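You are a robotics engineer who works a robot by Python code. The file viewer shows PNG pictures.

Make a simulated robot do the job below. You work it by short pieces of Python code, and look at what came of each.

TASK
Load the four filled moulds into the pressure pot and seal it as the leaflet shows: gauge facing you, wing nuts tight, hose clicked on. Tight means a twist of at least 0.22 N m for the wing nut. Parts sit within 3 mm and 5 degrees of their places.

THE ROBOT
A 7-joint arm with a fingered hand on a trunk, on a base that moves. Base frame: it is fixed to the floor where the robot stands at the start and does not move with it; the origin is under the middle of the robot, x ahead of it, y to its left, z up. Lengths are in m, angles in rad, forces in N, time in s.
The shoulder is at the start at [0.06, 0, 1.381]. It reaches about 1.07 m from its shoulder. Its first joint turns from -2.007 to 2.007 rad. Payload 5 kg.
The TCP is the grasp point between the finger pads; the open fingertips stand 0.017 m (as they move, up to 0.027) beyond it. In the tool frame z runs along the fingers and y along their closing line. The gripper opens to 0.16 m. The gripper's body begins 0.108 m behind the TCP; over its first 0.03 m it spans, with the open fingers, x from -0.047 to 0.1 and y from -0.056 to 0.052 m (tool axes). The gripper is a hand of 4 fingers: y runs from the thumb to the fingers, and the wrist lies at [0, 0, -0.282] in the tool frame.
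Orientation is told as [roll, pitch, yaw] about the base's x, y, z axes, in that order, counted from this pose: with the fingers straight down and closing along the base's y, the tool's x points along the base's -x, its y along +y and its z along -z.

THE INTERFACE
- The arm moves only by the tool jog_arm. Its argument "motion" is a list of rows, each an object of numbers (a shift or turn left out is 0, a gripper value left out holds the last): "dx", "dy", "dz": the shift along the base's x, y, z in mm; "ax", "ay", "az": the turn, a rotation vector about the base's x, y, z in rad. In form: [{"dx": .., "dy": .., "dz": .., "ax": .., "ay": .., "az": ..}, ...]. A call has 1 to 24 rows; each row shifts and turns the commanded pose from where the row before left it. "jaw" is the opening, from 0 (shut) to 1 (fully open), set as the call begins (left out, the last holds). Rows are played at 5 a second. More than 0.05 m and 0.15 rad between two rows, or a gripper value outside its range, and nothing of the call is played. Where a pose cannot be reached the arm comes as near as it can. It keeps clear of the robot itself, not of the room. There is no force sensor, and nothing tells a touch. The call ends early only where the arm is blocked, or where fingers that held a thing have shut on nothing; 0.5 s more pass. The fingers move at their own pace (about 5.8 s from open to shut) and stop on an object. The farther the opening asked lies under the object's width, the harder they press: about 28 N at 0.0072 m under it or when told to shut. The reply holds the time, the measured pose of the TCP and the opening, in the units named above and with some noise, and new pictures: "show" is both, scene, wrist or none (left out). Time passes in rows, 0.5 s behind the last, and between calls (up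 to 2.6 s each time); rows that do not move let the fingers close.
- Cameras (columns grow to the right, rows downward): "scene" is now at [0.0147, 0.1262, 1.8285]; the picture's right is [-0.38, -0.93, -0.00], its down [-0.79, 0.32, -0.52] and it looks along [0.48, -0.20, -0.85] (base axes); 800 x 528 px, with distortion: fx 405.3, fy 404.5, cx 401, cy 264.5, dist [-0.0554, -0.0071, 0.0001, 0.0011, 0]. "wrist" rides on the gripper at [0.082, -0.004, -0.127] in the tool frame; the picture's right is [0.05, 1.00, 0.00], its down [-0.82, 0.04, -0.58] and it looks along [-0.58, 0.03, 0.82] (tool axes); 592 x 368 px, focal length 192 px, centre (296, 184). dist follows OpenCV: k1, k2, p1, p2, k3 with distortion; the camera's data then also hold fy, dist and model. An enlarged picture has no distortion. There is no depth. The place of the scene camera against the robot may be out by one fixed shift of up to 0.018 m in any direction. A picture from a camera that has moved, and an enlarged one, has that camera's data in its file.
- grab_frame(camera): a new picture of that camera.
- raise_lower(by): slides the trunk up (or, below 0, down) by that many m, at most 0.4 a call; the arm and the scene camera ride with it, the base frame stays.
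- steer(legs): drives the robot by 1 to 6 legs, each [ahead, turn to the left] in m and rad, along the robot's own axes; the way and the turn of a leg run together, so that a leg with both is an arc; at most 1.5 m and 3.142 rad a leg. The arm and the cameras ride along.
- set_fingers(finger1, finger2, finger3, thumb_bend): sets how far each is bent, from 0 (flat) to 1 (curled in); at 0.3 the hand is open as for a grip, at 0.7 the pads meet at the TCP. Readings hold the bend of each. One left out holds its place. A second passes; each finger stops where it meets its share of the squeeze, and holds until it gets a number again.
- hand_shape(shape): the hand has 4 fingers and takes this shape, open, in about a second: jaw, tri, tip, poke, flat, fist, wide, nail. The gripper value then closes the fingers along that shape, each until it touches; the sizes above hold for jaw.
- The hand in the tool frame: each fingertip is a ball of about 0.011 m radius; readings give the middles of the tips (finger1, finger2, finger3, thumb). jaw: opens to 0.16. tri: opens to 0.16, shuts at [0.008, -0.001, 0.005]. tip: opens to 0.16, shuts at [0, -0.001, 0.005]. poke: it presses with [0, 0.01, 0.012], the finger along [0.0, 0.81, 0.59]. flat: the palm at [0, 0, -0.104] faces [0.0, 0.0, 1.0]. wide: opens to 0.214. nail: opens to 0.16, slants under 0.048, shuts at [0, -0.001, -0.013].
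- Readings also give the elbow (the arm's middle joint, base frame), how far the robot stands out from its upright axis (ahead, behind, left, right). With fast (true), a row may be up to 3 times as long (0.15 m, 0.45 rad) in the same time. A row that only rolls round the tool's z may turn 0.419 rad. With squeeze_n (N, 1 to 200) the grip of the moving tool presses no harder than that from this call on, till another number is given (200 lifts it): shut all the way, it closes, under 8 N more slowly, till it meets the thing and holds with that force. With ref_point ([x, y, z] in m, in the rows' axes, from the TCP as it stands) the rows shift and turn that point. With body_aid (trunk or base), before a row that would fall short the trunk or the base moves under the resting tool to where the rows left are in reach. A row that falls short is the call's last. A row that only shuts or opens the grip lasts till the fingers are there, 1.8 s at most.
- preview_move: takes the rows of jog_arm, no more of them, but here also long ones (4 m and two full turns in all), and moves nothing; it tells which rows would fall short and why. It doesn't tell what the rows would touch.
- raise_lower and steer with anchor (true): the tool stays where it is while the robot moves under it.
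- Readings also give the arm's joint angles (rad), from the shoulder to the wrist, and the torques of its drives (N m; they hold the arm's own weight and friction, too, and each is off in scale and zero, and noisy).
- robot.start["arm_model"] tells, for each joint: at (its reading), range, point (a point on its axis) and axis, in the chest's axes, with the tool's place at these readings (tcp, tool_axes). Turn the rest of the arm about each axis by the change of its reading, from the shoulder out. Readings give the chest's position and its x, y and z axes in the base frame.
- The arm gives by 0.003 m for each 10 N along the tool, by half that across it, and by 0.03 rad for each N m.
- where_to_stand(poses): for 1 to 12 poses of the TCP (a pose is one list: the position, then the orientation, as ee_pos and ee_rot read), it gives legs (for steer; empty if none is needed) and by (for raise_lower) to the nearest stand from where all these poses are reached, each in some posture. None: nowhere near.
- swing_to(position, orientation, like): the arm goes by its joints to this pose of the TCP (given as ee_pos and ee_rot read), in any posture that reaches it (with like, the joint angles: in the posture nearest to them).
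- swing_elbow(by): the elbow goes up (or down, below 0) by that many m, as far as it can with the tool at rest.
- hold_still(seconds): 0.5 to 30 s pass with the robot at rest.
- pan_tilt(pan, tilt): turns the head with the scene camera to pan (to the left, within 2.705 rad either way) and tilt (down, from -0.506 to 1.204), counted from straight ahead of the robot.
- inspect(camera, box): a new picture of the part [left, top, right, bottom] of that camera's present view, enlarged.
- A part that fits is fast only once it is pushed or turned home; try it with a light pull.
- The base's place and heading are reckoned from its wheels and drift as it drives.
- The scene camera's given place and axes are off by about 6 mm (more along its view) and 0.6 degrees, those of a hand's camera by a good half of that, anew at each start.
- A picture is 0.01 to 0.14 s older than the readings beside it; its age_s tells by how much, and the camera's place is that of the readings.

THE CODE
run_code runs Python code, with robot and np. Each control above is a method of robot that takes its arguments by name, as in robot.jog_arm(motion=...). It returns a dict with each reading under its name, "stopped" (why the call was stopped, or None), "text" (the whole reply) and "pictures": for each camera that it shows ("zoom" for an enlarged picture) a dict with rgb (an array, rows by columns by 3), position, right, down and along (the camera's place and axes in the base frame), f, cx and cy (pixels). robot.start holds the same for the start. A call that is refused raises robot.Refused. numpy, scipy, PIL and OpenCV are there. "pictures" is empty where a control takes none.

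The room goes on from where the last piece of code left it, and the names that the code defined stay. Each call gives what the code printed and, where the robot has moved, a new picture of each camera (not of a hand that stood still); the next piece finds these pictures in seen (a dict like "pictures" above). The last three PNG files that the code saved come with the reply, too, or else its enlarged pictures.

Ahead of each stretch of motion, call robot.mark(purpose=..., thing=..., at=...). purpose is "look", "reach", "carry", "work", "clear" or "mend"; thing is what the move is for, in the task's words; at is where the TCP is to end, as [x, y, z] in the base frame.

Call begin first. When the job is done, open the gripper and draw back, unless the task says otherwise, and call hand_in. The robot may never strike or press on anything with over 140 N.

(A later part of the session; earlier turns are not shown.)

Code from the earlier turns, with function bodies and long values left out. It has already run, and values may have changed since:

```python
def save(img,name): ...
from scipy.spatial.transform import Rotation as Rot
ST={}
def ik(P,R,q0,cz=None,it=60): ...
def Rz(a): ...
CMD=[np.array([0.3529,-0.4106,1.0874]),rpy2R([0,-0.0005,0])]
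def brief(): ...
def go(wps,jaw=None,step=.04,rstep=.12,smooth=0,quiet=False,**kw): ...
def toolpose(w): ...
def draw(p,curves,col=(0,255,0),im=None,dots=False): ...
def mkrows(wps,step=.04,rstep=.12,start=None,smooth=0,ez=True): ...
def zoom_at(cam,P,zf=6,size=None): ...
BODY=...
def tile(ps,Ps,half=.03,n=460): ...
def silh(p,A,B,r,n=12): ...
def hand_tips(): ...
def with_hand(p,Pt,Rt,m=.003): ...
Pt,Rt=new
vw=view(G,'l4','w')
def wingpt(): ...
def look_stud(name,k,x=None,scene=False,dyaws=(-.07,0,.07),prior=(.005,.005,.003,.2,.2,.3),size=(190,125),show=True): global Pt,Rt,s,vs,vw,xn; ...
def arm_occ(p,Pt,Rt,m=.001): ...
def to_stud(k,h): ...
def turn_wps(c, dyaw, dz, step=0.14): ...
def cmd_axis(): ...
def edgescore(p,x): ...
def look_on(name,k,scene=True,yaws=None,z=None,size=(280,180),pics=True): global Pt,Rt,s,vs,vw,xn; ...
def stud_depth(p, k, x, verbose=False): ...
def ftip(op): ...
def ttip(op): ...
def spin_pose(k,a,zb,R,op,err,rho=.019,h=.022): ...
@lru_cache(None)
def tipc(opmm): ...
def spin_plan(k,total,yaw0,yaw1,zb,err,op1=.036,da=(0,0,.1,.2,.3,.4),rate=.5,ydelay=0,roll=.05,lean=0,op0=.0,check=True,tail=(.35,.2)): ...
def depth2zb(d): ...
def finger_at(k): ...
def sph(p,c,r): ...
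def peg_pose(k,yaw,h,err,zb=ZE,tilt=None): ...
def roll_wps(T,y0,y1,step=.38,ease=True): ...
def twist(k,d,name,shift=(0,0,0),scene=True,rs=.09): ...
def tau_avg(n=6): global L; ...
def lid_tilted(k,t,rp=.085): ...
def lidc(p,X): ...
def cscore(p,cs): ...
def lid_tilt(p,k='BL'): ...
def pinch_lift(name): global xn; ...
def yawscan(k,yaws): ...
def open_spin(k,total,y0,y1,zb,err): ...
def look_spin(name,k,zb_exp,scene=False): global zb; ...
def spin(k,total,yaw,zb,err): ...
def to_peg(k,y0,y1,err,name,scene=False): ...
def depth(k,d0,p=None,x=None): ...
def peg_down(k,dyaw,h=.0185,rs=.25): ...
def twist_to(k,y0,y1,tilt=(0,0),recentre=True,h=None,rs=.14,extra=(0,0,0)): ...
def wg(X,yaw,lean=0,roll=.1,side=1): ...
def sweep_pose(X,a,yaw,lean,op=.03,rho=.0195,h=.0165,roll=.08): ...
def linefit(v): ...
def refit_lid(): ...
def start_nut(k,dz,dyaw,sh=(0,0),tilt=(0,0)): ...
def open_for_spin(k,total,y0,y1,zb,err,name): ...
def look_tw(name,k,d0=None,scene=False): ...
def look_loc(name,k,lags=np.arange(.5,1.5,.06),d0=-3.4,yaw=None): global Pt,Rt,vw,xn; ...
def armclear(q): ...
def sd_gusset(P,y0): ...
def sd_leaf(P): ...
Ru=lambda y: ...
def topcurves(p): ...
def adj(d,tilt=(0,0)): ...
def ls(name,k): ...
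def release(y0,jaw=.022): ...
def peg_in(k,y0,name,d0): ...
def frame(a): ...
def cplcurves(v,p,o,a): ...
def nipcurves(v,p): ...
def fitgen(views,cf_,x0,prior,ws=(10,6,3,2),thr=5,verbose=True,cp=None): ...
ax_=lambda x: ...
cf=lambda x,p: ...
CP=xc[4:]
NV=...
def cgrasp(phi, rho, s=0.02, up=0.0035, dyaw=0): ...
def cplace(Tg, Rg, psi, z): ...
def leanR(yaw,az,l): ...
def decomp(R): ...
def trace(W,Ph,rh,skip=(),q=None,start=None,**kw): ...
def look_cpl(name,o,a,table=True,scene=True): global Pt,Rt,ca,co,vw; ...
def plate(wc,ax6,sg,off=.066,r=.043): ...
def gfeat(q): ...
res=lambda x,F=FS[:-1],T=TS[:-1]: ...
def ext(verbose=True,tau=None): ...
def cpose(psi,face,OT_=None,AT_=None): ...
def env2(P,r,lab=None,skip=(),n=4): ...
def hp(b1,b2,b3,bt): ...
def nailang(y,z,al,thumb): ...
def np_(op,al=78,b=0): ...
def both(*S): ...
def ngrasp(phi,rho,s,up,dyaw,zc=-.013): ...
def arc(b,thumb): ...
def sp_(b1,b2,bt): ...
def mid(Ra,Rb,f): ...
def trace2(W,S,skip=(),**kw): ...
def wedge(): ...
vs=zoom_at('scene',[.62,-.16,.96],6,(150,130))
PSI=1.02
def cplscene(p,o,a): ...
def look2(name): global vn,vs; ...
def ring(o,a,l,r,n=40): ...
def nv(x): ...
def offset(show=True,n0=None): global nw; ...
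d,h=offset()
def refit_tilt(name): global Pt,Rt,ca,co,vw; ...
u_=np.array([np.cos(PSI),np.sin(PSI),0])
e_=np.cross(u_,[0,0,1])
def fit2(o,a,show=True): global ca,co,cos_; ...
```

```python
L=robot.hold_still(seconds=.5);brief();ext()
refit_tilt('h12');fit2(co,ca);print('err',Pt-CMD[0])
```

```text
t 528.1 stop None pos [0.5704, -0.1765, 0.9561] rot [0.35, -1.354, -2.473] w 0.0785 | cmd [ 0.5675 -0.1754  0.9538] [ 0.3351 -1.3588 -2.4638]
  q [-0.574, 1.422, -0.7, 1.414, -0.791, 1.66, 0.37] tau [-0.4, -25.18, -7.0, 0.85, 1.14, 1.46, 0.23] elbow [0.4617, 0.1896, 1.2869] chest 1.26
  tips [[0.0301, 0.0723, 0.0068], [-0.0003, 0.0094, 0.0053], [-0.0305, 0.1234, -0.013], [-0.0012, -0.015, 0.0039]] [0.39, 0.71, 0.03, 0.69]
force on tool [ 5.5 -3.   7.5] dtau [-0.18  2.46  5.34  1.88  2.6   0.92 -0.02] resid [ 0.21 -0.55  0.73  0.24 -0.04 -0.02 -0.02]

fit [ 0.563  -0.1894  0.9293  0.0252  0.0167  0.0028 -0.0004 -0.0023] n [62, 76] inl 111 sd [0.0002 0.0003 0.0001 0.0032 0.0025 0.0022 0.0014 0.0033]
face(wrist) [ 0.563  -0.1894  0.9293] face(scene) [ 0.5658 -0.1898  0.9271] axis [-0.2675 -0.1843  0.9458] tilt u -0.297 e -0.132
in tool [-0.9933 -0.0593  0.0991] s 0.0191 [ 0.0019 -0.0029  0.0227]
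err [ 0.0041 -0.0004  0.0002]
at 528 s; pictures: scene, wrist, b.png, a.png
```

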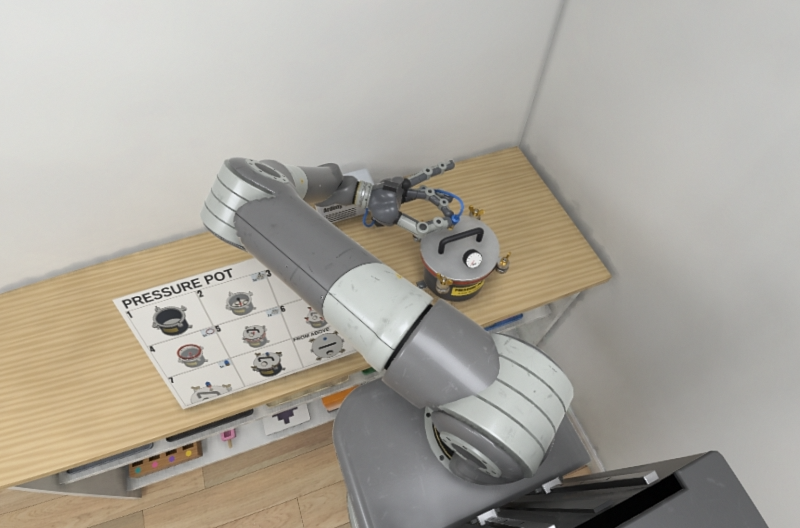

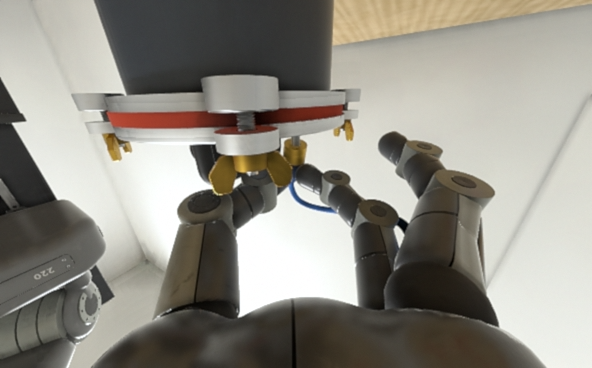

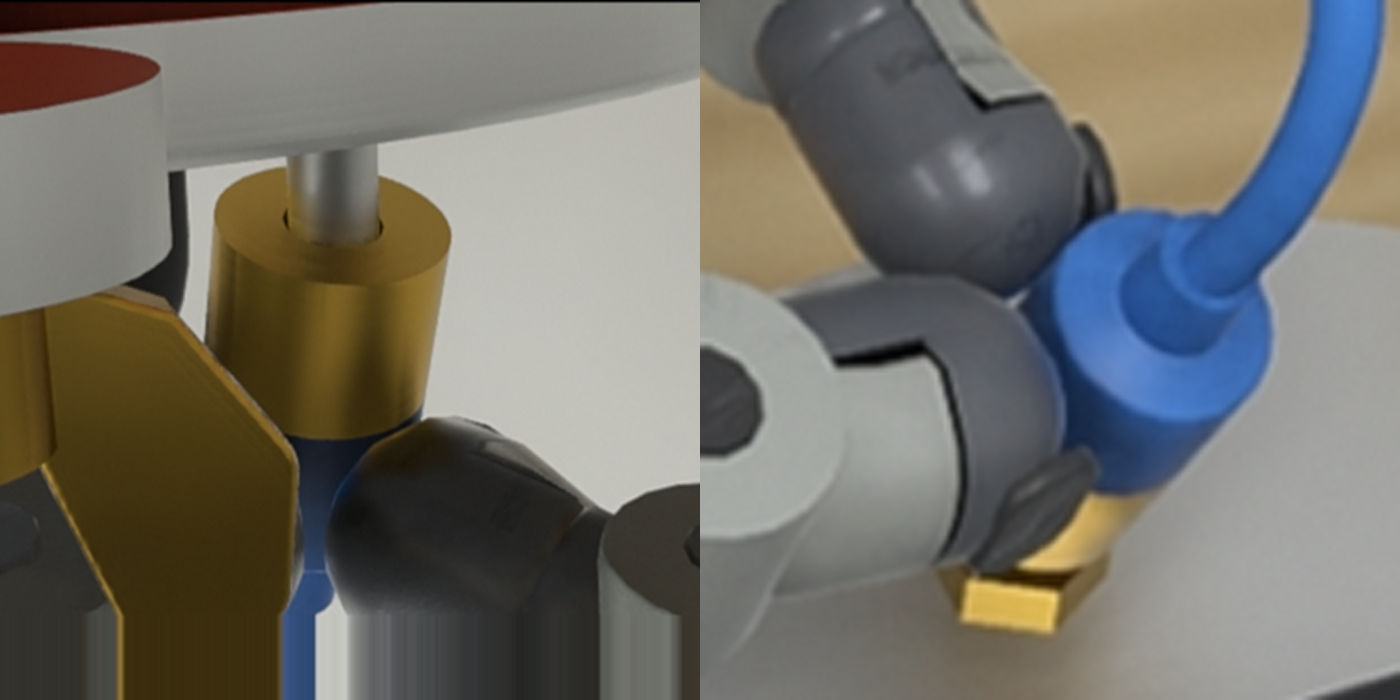

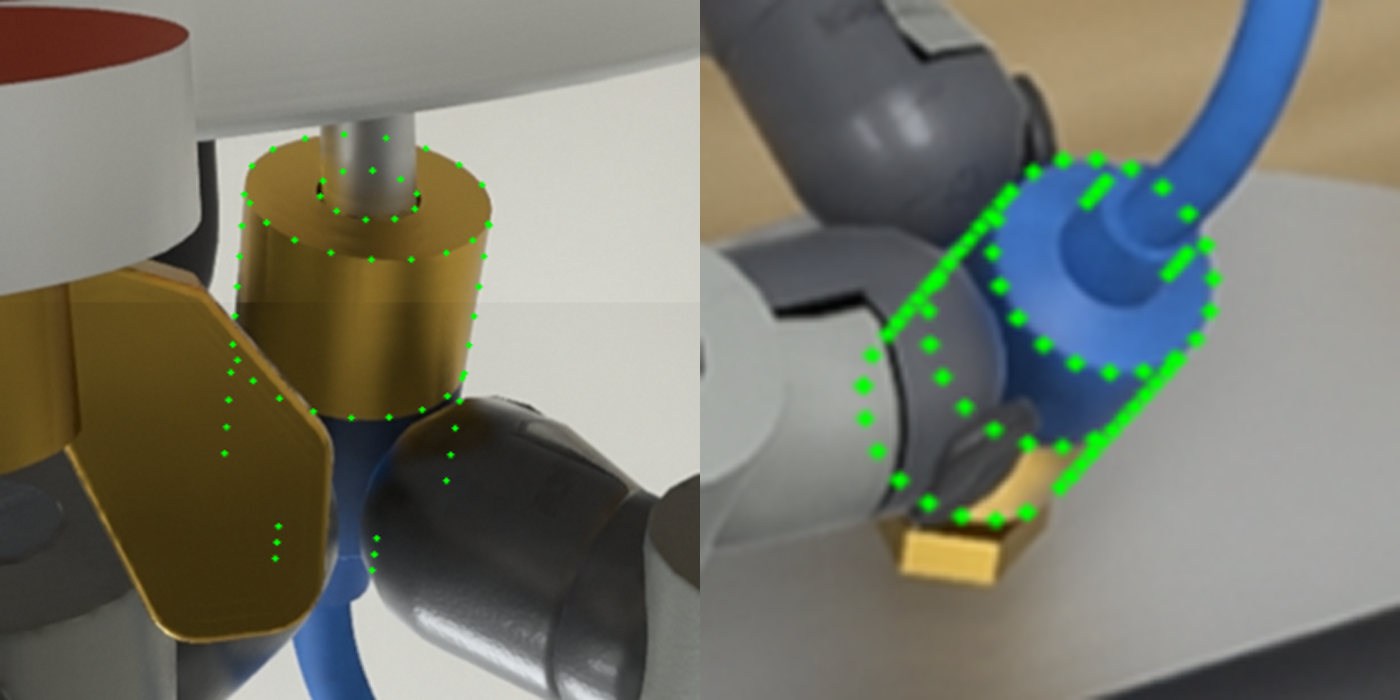

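```python
robot.mark(purpose='mend',thing='hose coupling',at=(CMD[0]-u_*.009).tolist())
L=robot.set_fingers(finger2=.61);brief();ext()
refit_tilt('h13');fit2(co,ca);print('err',Pt-CMD[0])
```

```text
t 529.4 stop None pos [0.5675, -0.1747, 0.9541] rot [0.324, -1.355, -2.451] w 0.0772 | cmd [ 0.5675 -0.1754  0.9538] [ 0.3351 -1.3588 -2.4638]
  q [-0.572, 1.424, -0.696, 1.415, -0.789, 1.662, 0.367] tau [0.16, -26.71, -12.28, -1.09, -1.69, 0.38, 0.24] elbow [0.4624, 0.1889, 1.2871] chest 1.26
  tips [[0.0301, 0.0723, 0.0068], [0.0, 0.0295, 0.0047], [-0.0305, 0.1234, -0.013], [0.0005, -0.0147, 0.0037]] [0.39, 0.61, 0.03, 0.69]
force on tool [-0.3  1.2  0.3] dtau [ 0.38  0.91 -0.01 -0.1  -0.24 -0.17 -0.01] resid [-0.13  0.68  0.3  -0.19 -0.09  0.05 -0.01]

fit [ 0.5641 -0.1866  0.9297  0.1012 -0.0178  0.0001 -0.0005  0.0008] n [20, 44] inl 28 sd [0.0001 0.0023 0.0001 0.0023 0.0045 0.0012 0.0021 0.0019]
face(wrist) [ 0.5641 -0.1866  0.9297] face(scene) [ 0.5642 -0.187   0.9304] axis [-0.2491 -0.0855  0.9647] tilt u -0.203 e -0.167
in tool [-0.9951 -0.0984  0.0027] s 0.0212 [ 0.0003 -0.0026  0.0175]
err [0.0024 0.0002 0.0003]
at 529 s; pictures: scene, wrist, b.png, a.png
```

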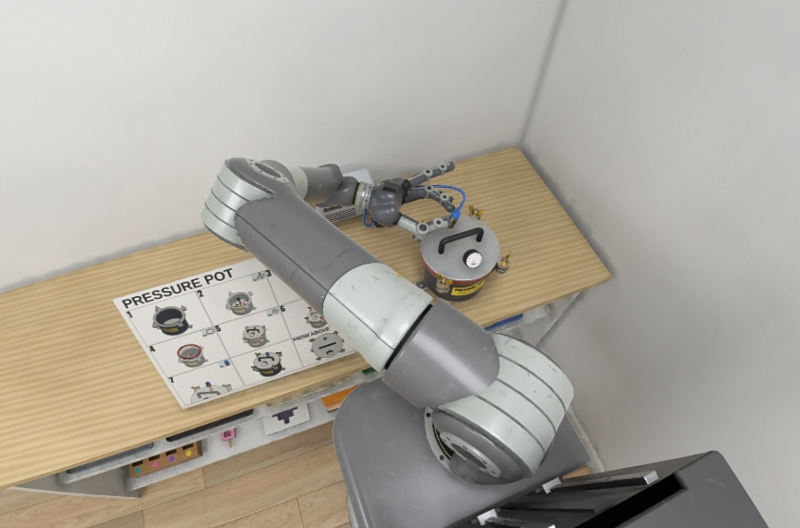

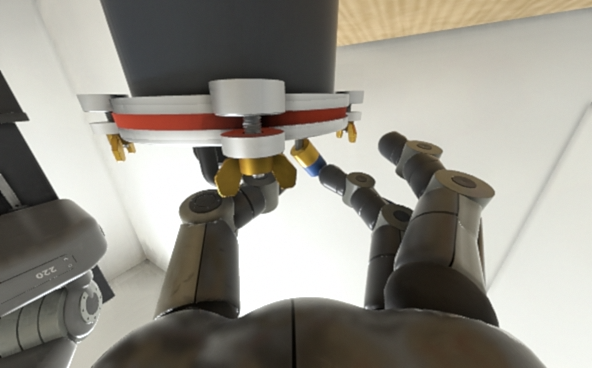

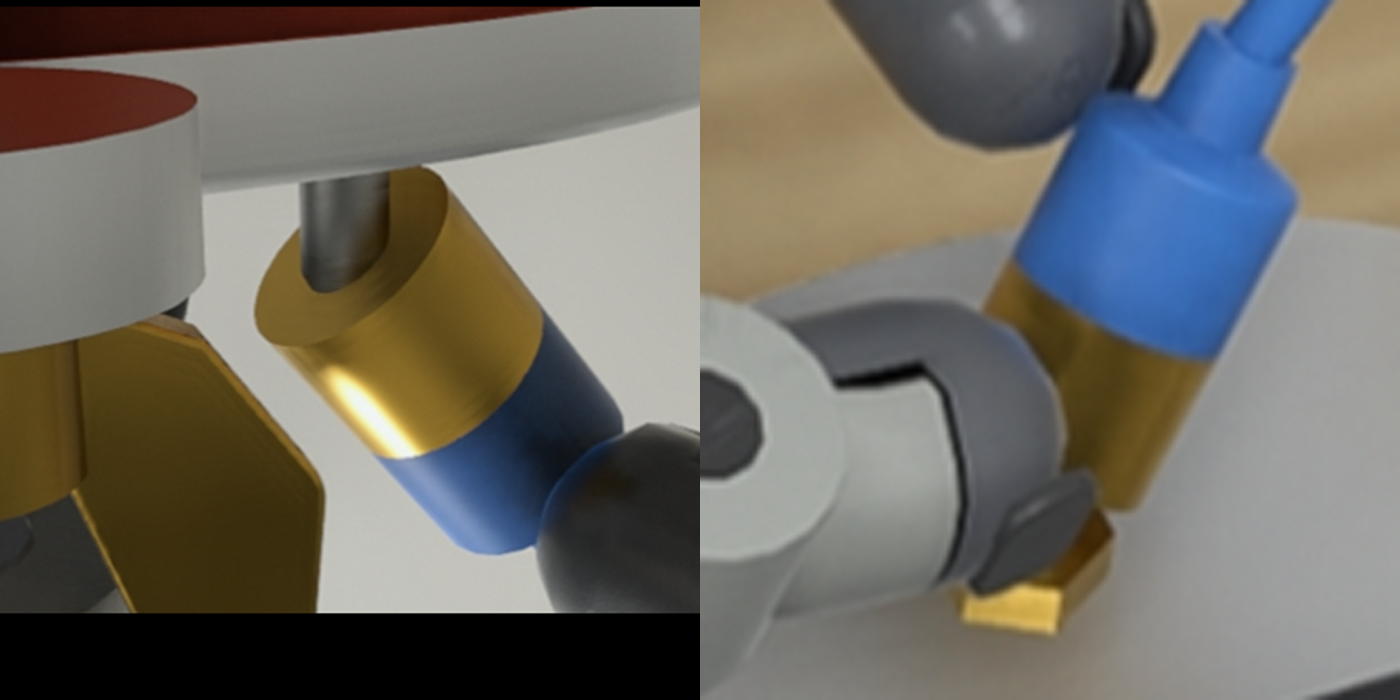

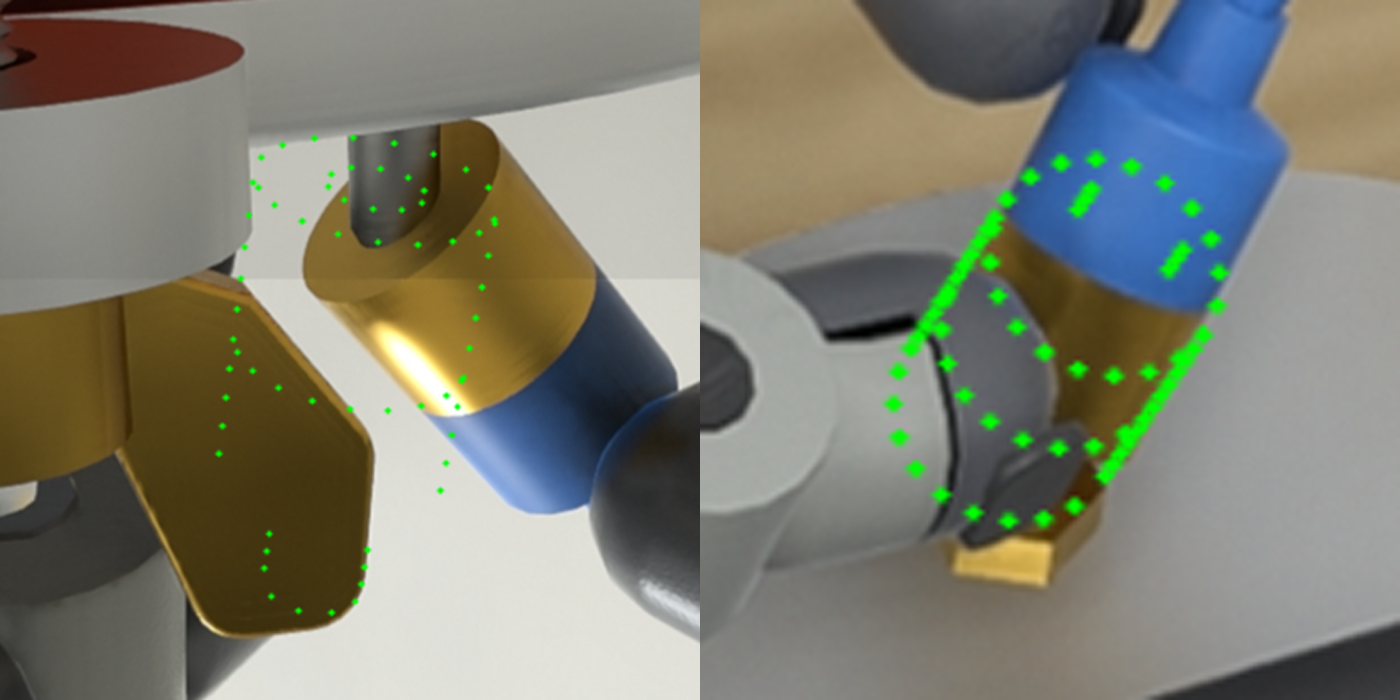

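```python
refit_tilt('h14')
C=[(np.array([.5645,-.1905,.931])+e_*i+[0,0,k],np.array([0,0,1.])*.76+e_*a_-u_*b_) for i in(-.001,0,.001,.002,.003) for k in(-.001,0,.001,.002) for a_ in(.5,.58,.66) for b_ in(.15,.22,.3)]
o,a=C[int(cscore(vw,[cplcurves(CP,vw,*c) for c in C]).argmax())];fit2(o,a)
ot=Rt.T@(co-Pt);at=Rt.T@ca
for s_ in(0,.015,.022,.03,.04):print(s_,ot+at*s_)
v2=zoom_at('scene',[.62,-.16,.95],6,(150,130));save(v2['rgb'],'b.png')
```

```text
fit [ 0.5638 -0.1907  0.9323 -0.0041  0.018   0.001   0.0011 -0.0022] n [92, 99] inl 135 sd [0.0001 0.0003 0.0001 0.0027 0.0033 0.0016 0.0012 0.0025]
face(wrist) [ 0.5638 -0.1907  0.9323] face(scene) [ 0.5648 -0.1896  0.9301] axis [ 0.3195 -0.5649  0.7608] tilt u -0.314 e 0.568
in tool [-0.7673  0.623   0.1524] s 0.0106 [0.0101 0.0083 0.0221]
0 [0.0183 0.0017 0.0205]
0.015 [0.0068 0.011  0.0227]
0.022 [0.0014 0.0154 0.0238]
0.03 [-0.0047  0.0204  0.025 ]
0.04 [-0.0124  0.0266  0.0266]
at 529 s; pictures: a.png, b.png
```

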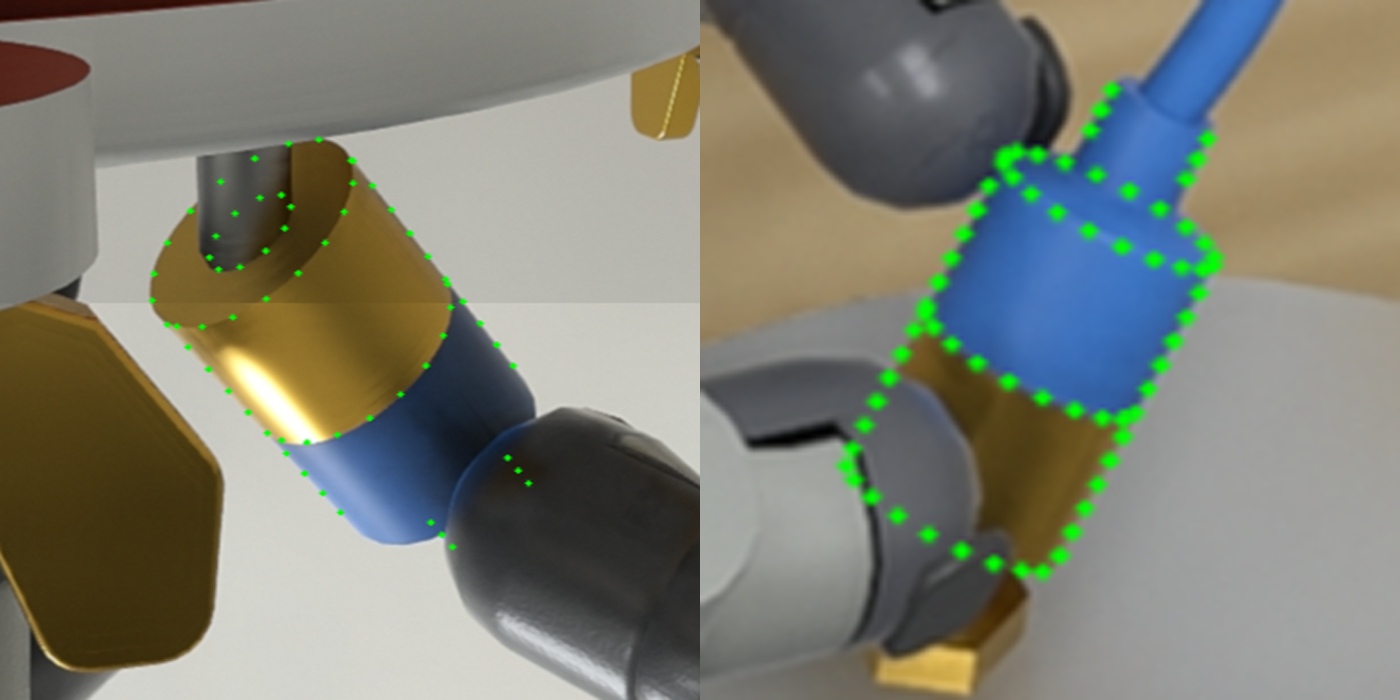

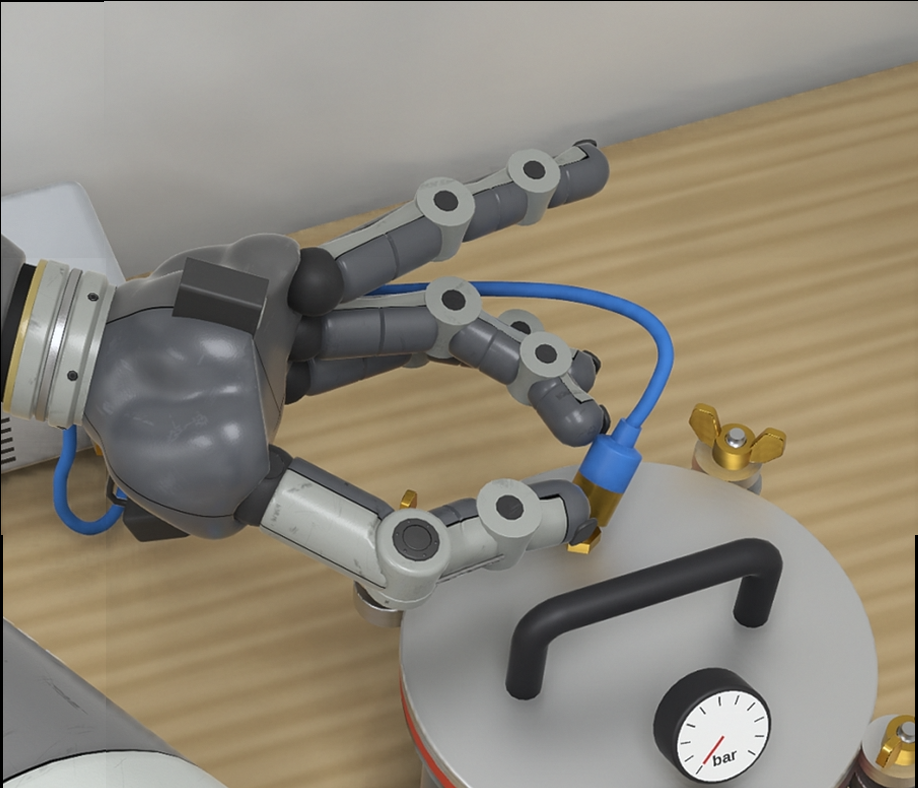

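```python
def fitsearch(name,rng=.35):
    refit_tilt(name);tu,te=ca@u_,ca@e_;C=[]
    for du in np.arange(-rng,rng+.01,.07):
        for de in np.arange(-rng,rng+.01,.07):
            a=u_*(tu+du)+e_*(te+de)
            if a@a<.9: a=a+[0,0,np.sqrt(1-a@a)];C+=[(co+e_*i+[0,0,k],a) for i in(-.002,-.001,0,.001,.002) for k in(-.008,-.006,-.004,-.002,-.001,0,.001,.002)]
    o,a=C[int(cscore(vw,[cplcurves(CP,vw,*c) for c in C]).argmax())];fit2(o,a);print('err',Pt-CMD[0],'F',ext(False).round(1),L['fingertips'][1],L['fingertips'][3])
Pc,rc,lc=hand_tips();S2=(np.vstack([Pc,BODY[:,:3]]),np.r_[rc,BODY[:,3]],lc+['b%d'%i for i in range(len(BODY))])
D_=-e_*.0135+u_*.005
for dz in(0,-.008): print(env2(S2[0]@CMD[1].T+CMD[0]+D_+[0,0,dz],S2[1],S2[2],('nipple',),4),armclear(ik(CMD[0]+D_+[0,0,dz],CMD[1],L['joint angles'])[0]))
```

```text
[(12, 'handle', 'd4.1.5'), (15, 'pot', 'd1.2.5'), (24, 'nutBL', 'd4.0.4'), (37, 'earBL', 'd4.1.4')] 11
[(12, 'handle', 'd4.1.5'), (12, 'pot', 'd1.2.5'), (19, 'nutBL', 'd4.0.4'), (31, 'earBL', 'd4.1.3')] 6
at 529 s; pictures: none, as the robot has not moved
```

```python
robot.mark(purpose='mend',thing='hose coupling',at=(CMD[0]+D_).tolist())
go([(CMD[0]+D_*.65,None)],step=.002,quiet=True)
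ca=np.array([0,0,.96])+e_*.22-u_*.14;fitsearch('h15')
```

```text
fit [ 0.563  -0.1898  0.9311  0.0325 -0.0305  0.0026 -0.0007 -0.0027] n [62, 120] inl 154 sd [0.0002 0.0005 0.0001 0.0025 0.0023 0.0014 0.0011 0.0021]
face(wrist) [ 0.563  -0.1898  0.9311] face(scene) [ 0.5656 -0.1904  0.9284] axis [ 0.1402 -0.615   0.776 ] tilt u -0.451 e 0.441
in tool [-0.8181  0.5004  0.2834] s 0.0042 [0.0146 0.013  0.0243]
err [ 0.0009  0.0009 -0.0012] F [1.4 1.6 1.6] [-0.0004, 0.0275, 0.0056] [0.0005, -0.0147, 0.0037]
at 531 s; pictures: scene, wrist, b.png, a.png
```

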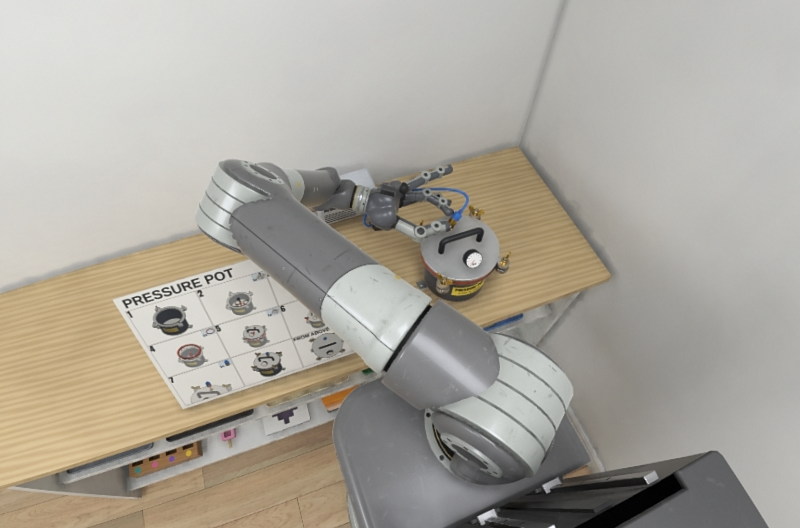

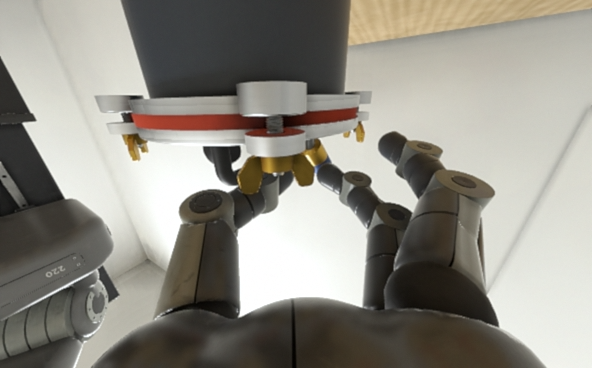

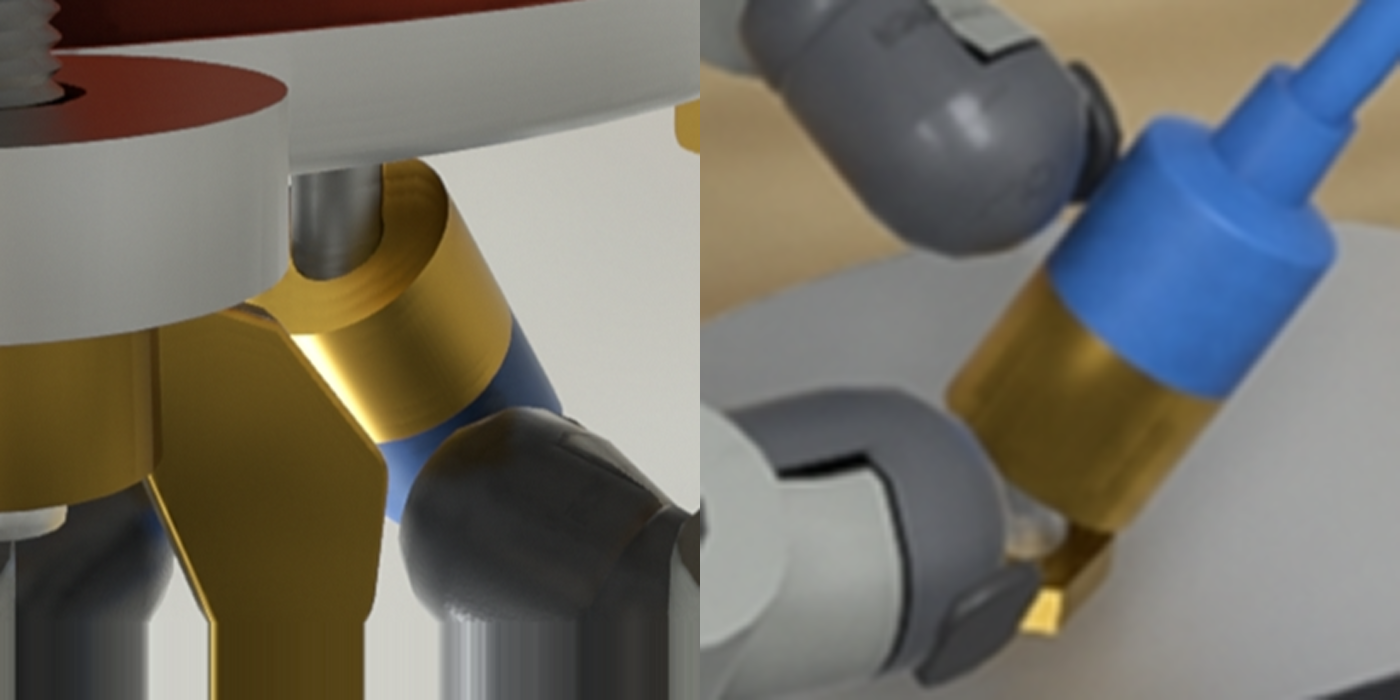

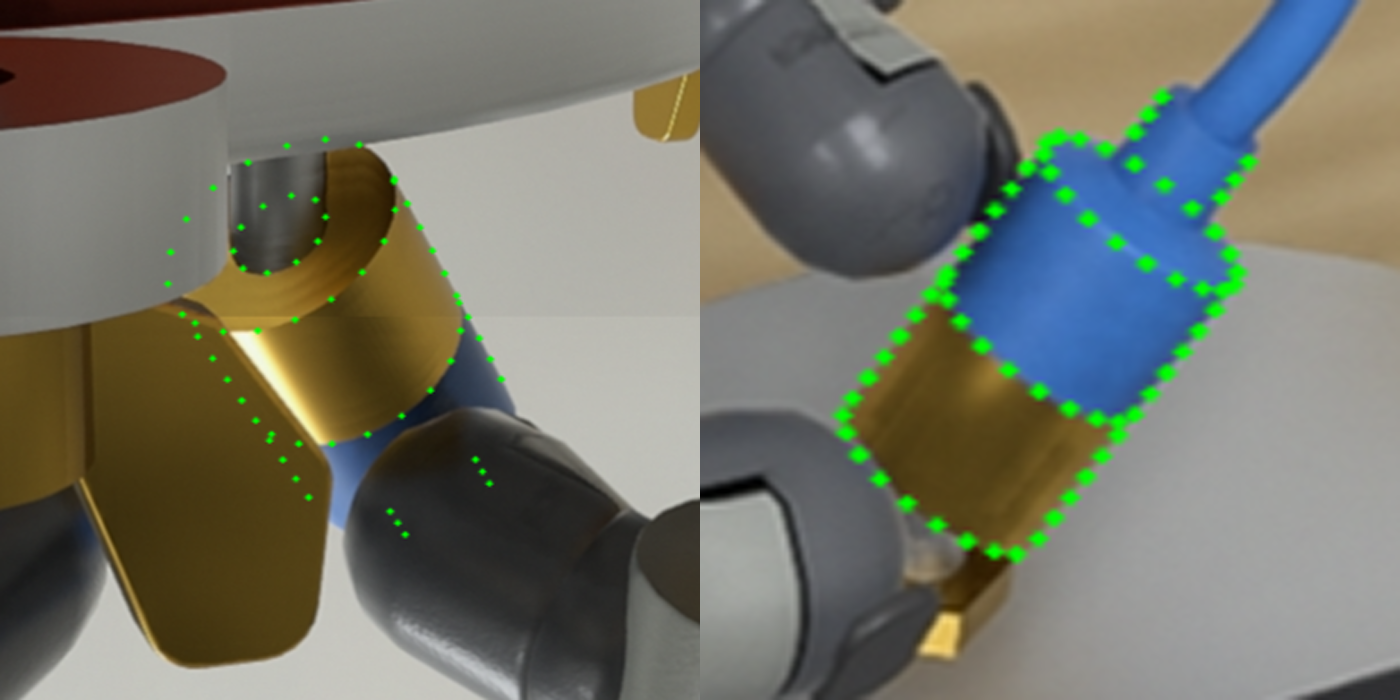

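```python
L=robot.set_fingers(finger2=.535,thumb_bend=.63);print(L['clock'])
fitsearch('h16',.28)
```

```text
532.3

fit [ 0.5636 -0.1906  0.9319  0.0903 -0.081   0.0014  0.0006 -0.0022] n [85, 125] inl 152 sd [0.0001 0.0004 0.0001 0.0027 0.0027 0.0014 0.001  0.002 ]
face(wrist) [ 0.5636 -0.1906  0.9319] face(scene) [ 0.5651 -0.19    0.9296] axis [ 0.3708 -0.5409  0.7549] tilt u -0.267 e 0.599
in tool [-0.7495  0.6532  0.1076] s 0.0040 [0.0146 0.0139 0.0224]
err [ 0.0007 -0.0006 -0.0011] F [-0.7  0.4  0.1] [0.0, 0.0439, 0.0075] [0.0003, -0.0274, 0.0042]
at 532 s; pictures: scene, wrist, b.png, a.png
```

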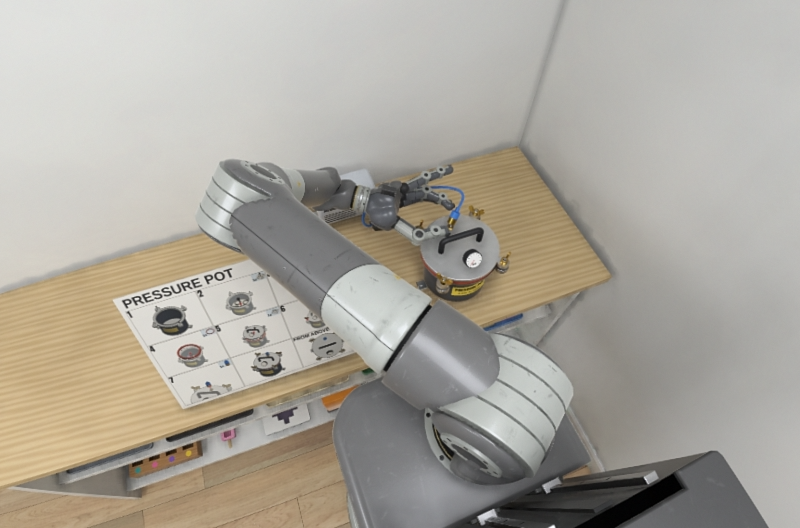

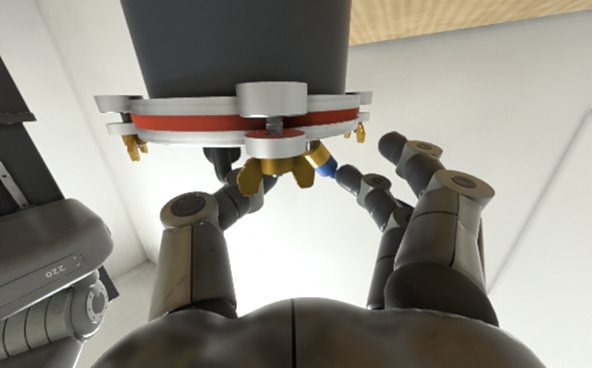

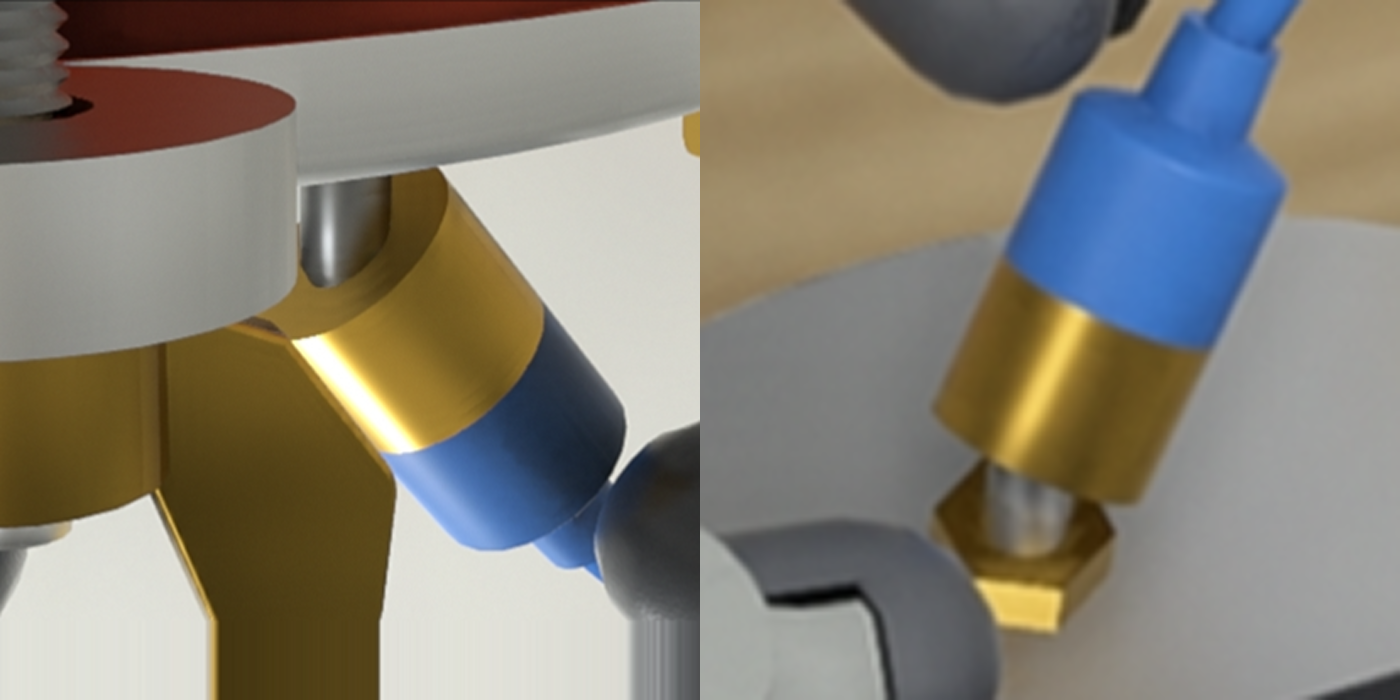

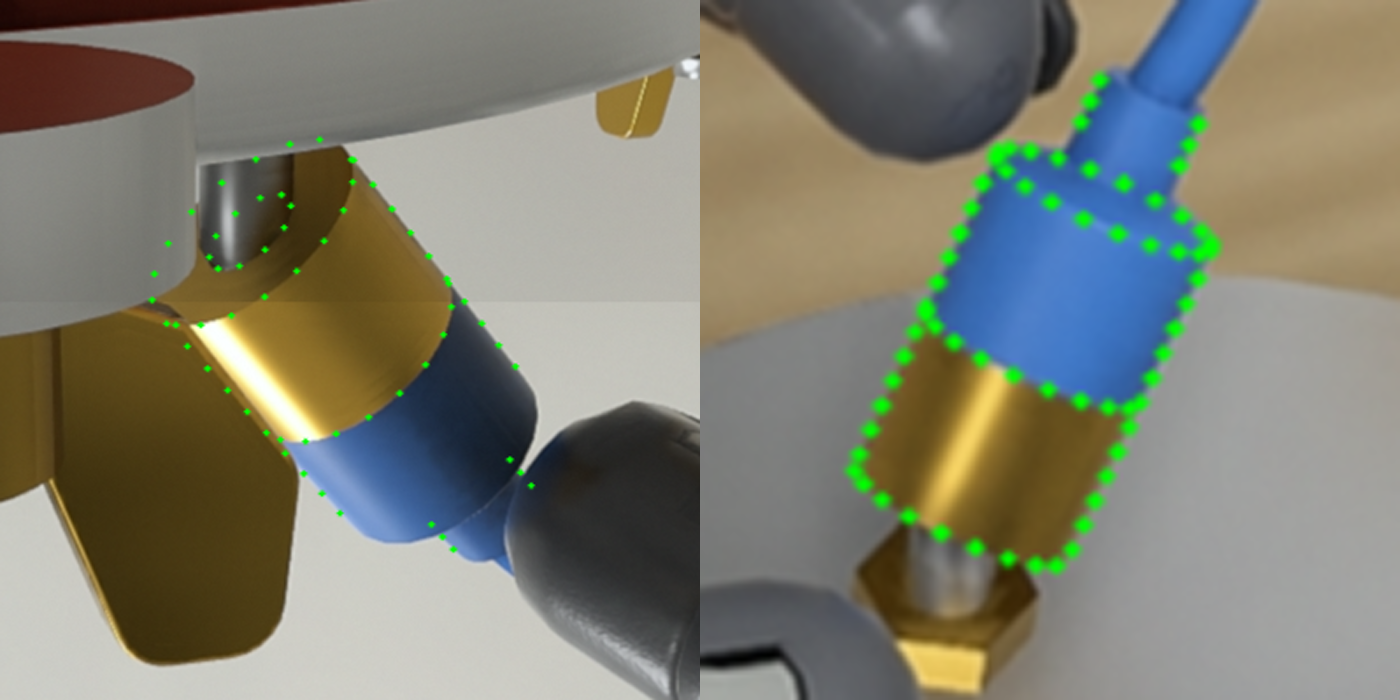

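```python
def sd_cpl(P,o,a):
    d=P-o;s=d@a;r=np.linalg.norm(d-np.outer(s,a),axis=1);cy=lambda R,s0,s1:(lambda A,B:np.hypot(np.maximum(A,0),np.maximum(B,0))+np.minimum(np.maximum(A,B),0))(r-R,np.maximum(s0-s,s-s1))
    return np.minimum(np.minimum(cy(.01,0,.03),cy(.005,.03,.04)),cy(.003,.04,.06))
def hp2(b2,bt):
    P,r,lab=hp(.39,b2,0,bt);r=r.copy();r[66:72]=.0123;N=[]
    for i,sg in((35,1),(71,-1)):
        d=P[i]-P[i-1];d/=np.linalg.norm(d);n=np.array([0,d[2],-d[1]])*sg;N+=[P[i]+d*.011+n*.007+[x,0,0] for x in(-.006,0,.006)]
    return np.vstack([P,N]),np.r_[r,[.001]*6],lab+['n2']*3+['nt']*3
print(hp2(.61,.63)[0][-6:].round(4))
Rr_=Rot.from_rotvec(-u_*.10).as_matrix()@Rot.from_rotvec(e_*.13).as_matrix()@CMD[1];print('up in tool',Rr_[2],decomp(Rr_))
B2,BT=.585,.63;S3=hp2(B2,BT);F2=S3[0][35];print(F2,S3[0][71])
th0=np.arccos(ca[2]);azt=np.arctan2(ca[1],ca[0]);print(th0,azt,np.arctan2(e_[1],e_[0]))
def arcpose(th,gap=0,beta=.25):
    t=np.array([np.cos(azt),np.sin(azt),0]);a=t*np.sin(th)+[0,0,np.cos(th)];n=t*np.cos(th)-[0,0,np.sin(th)];b=np.cross([0,0,1],t);s=.027-.011*(th0-th)
    return co+a*s+(.021+gap)*(n*np.cos(beta)+b*np.sin(beta))-Rr_@F2,a
def rep3(T_,R_,a,S):
    P=S[0]@R_.T+T_;d=sd_cpl(P,co,a)-S[1];f=[i for i,l in enumerate(S[2]) if l[:2] in('d2','n2')];t=[i for i,l in enumerate(S[2]) if l[:2] in('d4','nt')]
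    print(T_.round(4),'gap f2 %.1f th %.1f'%(d[f].min()*1e3,d[t].min()*1e3),env2(P,S[1],S[2],(),4),armclear(ik(T_,R_,L['joint angles'])[0]))
rep3(Pt,Rt,ca,hp2(.535,.63))
for th,g in((th0,.004),(th0,0),(.5,0),(.25,0),(0,0)): T_,a=arcpose(th,g);rep3(T_,Rr_,a,S3)
```

```text
[[-0.006   0.0261  0.0187]
 [ 0.      0.0261  0.0187]
 [ 0.006   0.0261  0.0187]
 [-0.006  -0.027   0.0171]
 [ 0.     -0.027   0.0171]
 [ 0.006  -0.027   0.0171]]
up in tool [-0.9319  0.1661 -0.3225] (np.float64(-2.263748636364511), np.float64(1.0541881199060161), np.float64(1.2424533722630522))
[0.    0.034 0.006] [ 0.    -0.027  0.004]
0.7152219674950413 -0.9698485349081797 -0.5507963267948965
[ 0.5624 -0.1686  0.9528] gap f2 2.9 th 24.1 [(8, 'handle', 'd4.1.5'), (18, 'pot', 'd1.2.5'), (23, 'nutBL', 'd4.0.3'), (27, 'nipple', 'd2.2.5')] 13
[ 0.5637 -0.1936  0.9327] gap f2 4.0 th 7.3 [(-1, 'pot', 'd4.2.5'), (2, 'nutBL', 'd4.0.2'), (6, 'nipple', 'd4.2.5'), (7, 'handle', 'd4.1.2')] 18
[ 0.5613 -0.1918  0.9352] gap f2 -0.0 th 9.1 [(2, 'pot', 'd4.2.5'), (5, 'handle', 'd4.1.2'), (6, 'nutBL', 'd4.0.2'), (9, 'nipple', 'd4.2.5')] 18
[ 0.5593 -0.189   0.94  ] gap f2 0.0 th 9.9 [(3, 'handle', 'd4.1.3'), (7, 'pot', 'd4.2.5'), (11, 'nutBL', 'd4.0.2'), (14, 'nipple', 'd4.2.5')] 20
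[ 0.5568 -0.1852  0.9443] gap f2 0.0 th 13.5 [(1, 'handle', 'd4.1.3'), (11, 'pot', 'd4.2.5'), (17, 'nipple', 'd2.2.5'), (17, 'nutBL', 'd4.0.2')] 21
[ 0.5541 -0.1813  0.9473] gap f2 -0.0 th 17.2 [(-2, 'handle', 'd4.1.4'), (14, 'pot', 'd4.2.5'), (15, 'nipple', 'd2.2.5'), (22, 'nutBL', 'd4.0.2')] 20
at 532 s; pictures: none, as the robot has not moved
```

```python
for dpsi,roll,el,B2,BT in((0,.15,.13,.585,.65),(-.15,.15,.13,.585,.65),(-.15,.2,.15,.57,.66),(-.22,.2,.15,.57,.66)):
    Rr_=Rz(dpsi)@Rot.from_rotvec(u_*roll).as_matrix()@Rot.from_rotvec(e_*el).as_matrix()@CMD[1];S3=hp2(B2,BT);F2=S3[0][35]
    T_=arcpose(th0,.004)[0];hs=np.array([.018,.065,-.075])
    print('---',dpsi,roll,el,B2,BT,'up in tool',Rr_[2].round(2),'hose support moves (e,u,z)',((T_+Rr_@hs-Pt-Rt@hs)@np.c_[e_,u_,[0,0,1]]).round(3))
    for th,g in((th0,.004),(.5,0),(0,0)): T_,a=arcpose(th,g);rep3(T_,Rr_,a,S3)
```

```text
--- 0 0.15 0.13 0.585 0.65 up in tool [-0.94 -0.08 -0.32] hose support moves (e,u,z) [ 0.015 -0.022 -0.012]
[ 0.5638 -0.1937  0.9411] gap f2 4.0 th 2.1 [(8, 'nipple', 'd4.2.5'), (10, 'pot', 'd2.2.5'), (11, 'handle', 'd4.1.2'), (20, 'nutBL', 'd4.0.3')] 38
[ 0.5595 -0.189   0.9485] gap f2 0.0 th 10.2 [(7, 'handle', 'd4.1.3'), (14, 'pot', 'd1.2.5'), (17, 'nipple', 'd4.2.5'), (27, 'nutBL', 'd4.0.3')] 39
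[ 0.5542 -0.1814  0.9558] gap f2 -0.0 th 13.7 [(4, 'handle', 'd4.1.5'), (7, 'pot', 'd1.2.5'), (15, 'nipple', 'd2.2.5'), (29, 'nutBR', 'd1.2.5')] 39
--- -0.15 0.15 0.13 0.585 0.65 up in tool [-0.94 -0.08 -0.32] hose support moves (e,u,z) [ 0.027 -0.027 -0.012]
[ 0.5676 -0.1902  0.9411] gap f2 4.0 th 0.8 [(6, 'nipple', 'd4.2.5'), (10, 'pot', 'd2.2.5'), (16, 'nutBL', 'd4.0.4'), (22, 'handle', 'd4.1.5')] 55
[ 0.5632 -0.1855  0.9485] gap f2 0.0 th 9.4 [(14, 'pot', 'd1.2.5'), (15, 'nipple', 'd4.2.5'), (16, 'handle', 'd4.2.5'), (23, 'nutBL', 'd4.0.4')] 58
[ 0.5579 -0.1778  0.9558] gap f2 -0.0 th 13.5 [(7, 'pot', 'd1.2.5'), (10, 'handle', 'd4.2.5'), (15, 'nipple', 'd2.2.5'), (24, 'nutBR', 'd1.2.5')] 59
--- -0.15 0.2 0.15 0.57 0.66 up in tool [-0.93 -0.13 -0.34] hose support moves (e,u,z) [ 0.025 -0.027 -0.012]
[ 0.5656 -0.1884  0.9433] gap f2 4.0 th 2.5 [(8, 'nipple', 'd4.2.5'), (10, 'pot', 'd2.2.5'), (21, 'handle', 'd4.1.5'), (21, 'nutBL', 'd4.0.4')] 62
[ 0.5612 -0.1838  0.9507] gap f2 0.0 th 11.4 [(10, 'pot', 'd1.2.5'), (15, 'handle', 'd4.2.5'), (18, 'nipple', 'd4.2.5'), (25, 'earBR', 'd1.2.5')] 64
[ 0.5559 -0.1761  0.9579] gap f2 -0.0 th 14.2 [(3, 'pot', 'd1.2.5'), (9, 'handle', 'd4.2.5'), (15, 'nipple', 'd2.2.5'), (26, 'nutBR', 'd1.2.5')] 65
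--- -0.22 0.2 0.15 0.57 0.66 up in tool [-0.93 -0.13 -0.34] hose support moves (e,u,z) [ 0.03  -0.031 -0.012]
[ 0.5676 -0.1868  0.9433] gap f2 4.0 th 2.5 [(8, 'nipple', 'd4.2.5'), (10, 'pot', 'd2.2.5'), (20, 'nutBL', 'd4.0.5'), (23, 'earBR', 'd1.2.5')] 68
[ 0.5632 -0.1822  0.9507] gap f2 0.0 th 11.4 [(9, 'pot', 'd1.2.5'), (18, 'handle', 'd4.2.5'), (18, 'nipple', 'd4.2.5'), (23, 'earBR', 'd1.2.5')] 71
[ 0.558  -0.1745  0.9579] gap f2 -0.0 th 14.3 [(2, 'pot', 'd1.2.5'), (12, 'handle', 'd4.2.5'), (15, 'nipple', 'd2.2.5'), (24, 'nutBR', 'd1.2.5')] 72
at 532 s; pictures: none, as the robot has not moved
```

```python
B2,BT=.585,.645
Rr_=Rz(-.08)@Rot.from_rotvec(u_*.12).as_matrix()@Rot.from_rotvec(e_*.16).as_matrix()@CMD[1];S3=hp2(B2,BT);F2=S3[0][35]
for th,g in((th0,.003),(th0,0),(.5,0),(.25,0),(0,0)): T_,a=arcpose(th,g);rep3(T_,Rr_,a,S3)
TA=arcpose(th0,.003)[0];dlt=TA-CMD[0];print(dlt@np.c_[e_,u_,[0,0,1]])
W=[(CMD[0]+e_*(dlt@e_)*.75+u_*(dlt@u_)*.2+[0,0,dlt[2]*.6],mid(CMD[1],Rr_,.6)),(TA,Rr_)]
rows,Ps,Rs=mkrows(W,step=.005,rstep=.05,smooth=1)
for T_,R_ in zip(Ps,Rs): rep3(T_,R_,ca,hp2(.535,.63))
```

```text
[ 0.5651 -0.1912  0.9409] gap f2 3.0 th 2.8 [(8, 'nipple', 'd4.2.5'), (11, 'pot', 'd2.2.5'), (16, 'handle', 'd4.1.3'), (18, 'nutBL', 'd4.0.3')] 52
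[ 0.5632 -0.1898  0.9428] gap f2 -0.0 th 5.5 [(11, 'nipple', 'd4.2.5'), (13, 'pot', 'd2.2.5'), (14, 'handle', 'd4.1.3'), (20, 'nutBL', 'd4.0.3')] 52
[ 0.5613 -0.187   0.9477] gap f2 0.0 th 9.9 [(12, 'handle', 'd4.1.4'), (15, 'pot', 'd1.2.5'), (16, 'nipple', 'd4.2.5'), (25, 'nutBL', 'd4.0.3')] 54
[ 0.5587 -0.1833  0.952 ] gap f2 0.0 th 13.9 [(9, 'handle', 'd4.1.5'), (12, 'pot', 'd1.2.5'), (17, 'nipple', 'd2.2.5'), (26, 'nutBR', 'd1.2.5')] 55
[ 0.556  -0.1793  0.9549] gap f2 -0.0 th 14.6 [(7, 'handle', 'd4.1.5'), (9, 'pot', 'd1.2.5'), (15, 'nipple', 'd2.2.5'), (27, 'nutBR', 'd1.2.5')] 54
[ 0.015  -0.018  -0.0129]
[ 0.5617 -0.168   0.9538] gap f2 2.5 th 25.3 [(7, 'handle', 'd4.1.5'), (18, 'pot', 'd1.2.5'), (24, 'nutBL', 'd4.0.3'), (27, 'nipple', 'd2.2.5')] 12
[ 0.5643 -0.171   0.9513] gap f2 3.2 th 21.2 [(10, 'handle', 'd4.1.5'), (18, 'pot', 'd1.2.5'), (22, 'nutBL', 'd4.0.4'), (26, 'nipple', 'd4.2.5')] 21
[ 0.5668 -0.174   0.9487] gap f2 5.1 th 17.1 [(13, 'handle', 'd4.1.5'), (19, 'nutBL', 'd4.0.4'), (20, 'pot', 'd4.2.5'), (22, 'nipple', 'd4.2.5')] 29
[ 0.5685 -0.1771  0.9464] gap f2 7.1 th 13.5 [(16, 'handle', 'd4.1.4'), (17, 'nutBL', 'd4.0.4'), (18, 'nipple', 'd4.2.5'), (18, 'pot', 'd4.2.5')] 37
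[ 0.5683 -0.1805  0.9448] gap f2 7.9 th 10.8 [(16, 'handle', 'd4.1.4'), (16, 'nipple', 'd4.2.5'), (16, 'pot', 'd2.2.5'), (17, 'nutBL', 'd4.0.4')] 40
[ 0.5672 -0.1841  0.9435] gap f2 8.4 th 8.8 [(14, 'nipple', 'd4.2.5'), (14, 'pot', 'n2'), (15, 'handle', 'd4.1.4'), (17, 'nutBL', 'd4.0.4')] 44
[ 0.5662 -0.1877  0.9422] gap f2 9.5 th 7.1 [(12, 'nipple', 'd4.2.5'), (12, 'pot', 'n2'), (15, 'handle', 'd4.1.3'), (18, 'nutBL', 'd4.0.3')] 48
[ 0.5651 -0.1912  0.9409] gap f2 11.2 th 5.7 [(10, 'pot', 'n2'), (11, 'nipple', 'd4.2.5'), (14, 'handle', 'd4.1.3'), (18, 'nutBL', 'd4.0.3')] 52
at 532 s; pictures: none, as the robot has not moved
```

```python
robot.mark(purpose='mend',thing='hose coupling',at=TA.tolist())
co0=co.copy()
go(W,step=.005,rstep=.05,smooth=1,quiet=True);fitsearch('h17',.21)
rep3(Pt,Rt,ca,hp2(.535,.63));print(Rt.T@(co-Pt))
```

```text
fit [ 0.5635 -0.1899  0.9328 -0.0157 -0.0115  0.0032 -0.0009 -0.0057] n [107, 108] inl 149 sd [0.0001 0.0002 0.0001 0.0017 0.002  0.0017 0.0012 0.0025]
face(wrist) [ 0.5635 -0.1899  0.9328] face(scene) [ 0.5667 -0.1908  0.9271] axis [ 0.3814 -0.5511  0.7422] tilt u -0.270 e 0.613
in tool [-0.7991  0.5963 -0.0774] s 0.0081 [0.0018 0.0021 0.0026]
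err [ 0.001  -0.0005  0.0006] F [-1.3 -0.3 -1.3] [-0.0006, 0.0435, 0.0056] [0.0003, -0.0274, 0.0042]
[ 0.5661 -0.1917  0.9415] gap f2 12.3 th 4.2 [(10, 'nipple', 'd4.2.5'), (11, 'pot', 'n2'), (15, 'handle', 'd4.1.3'), (18, 'nutBR', 'd2.2.5')] 52
[ 0.0083 -0.0027  0.0032]
at 534 s; pictures: scene, wrist, b.png, a.png
```

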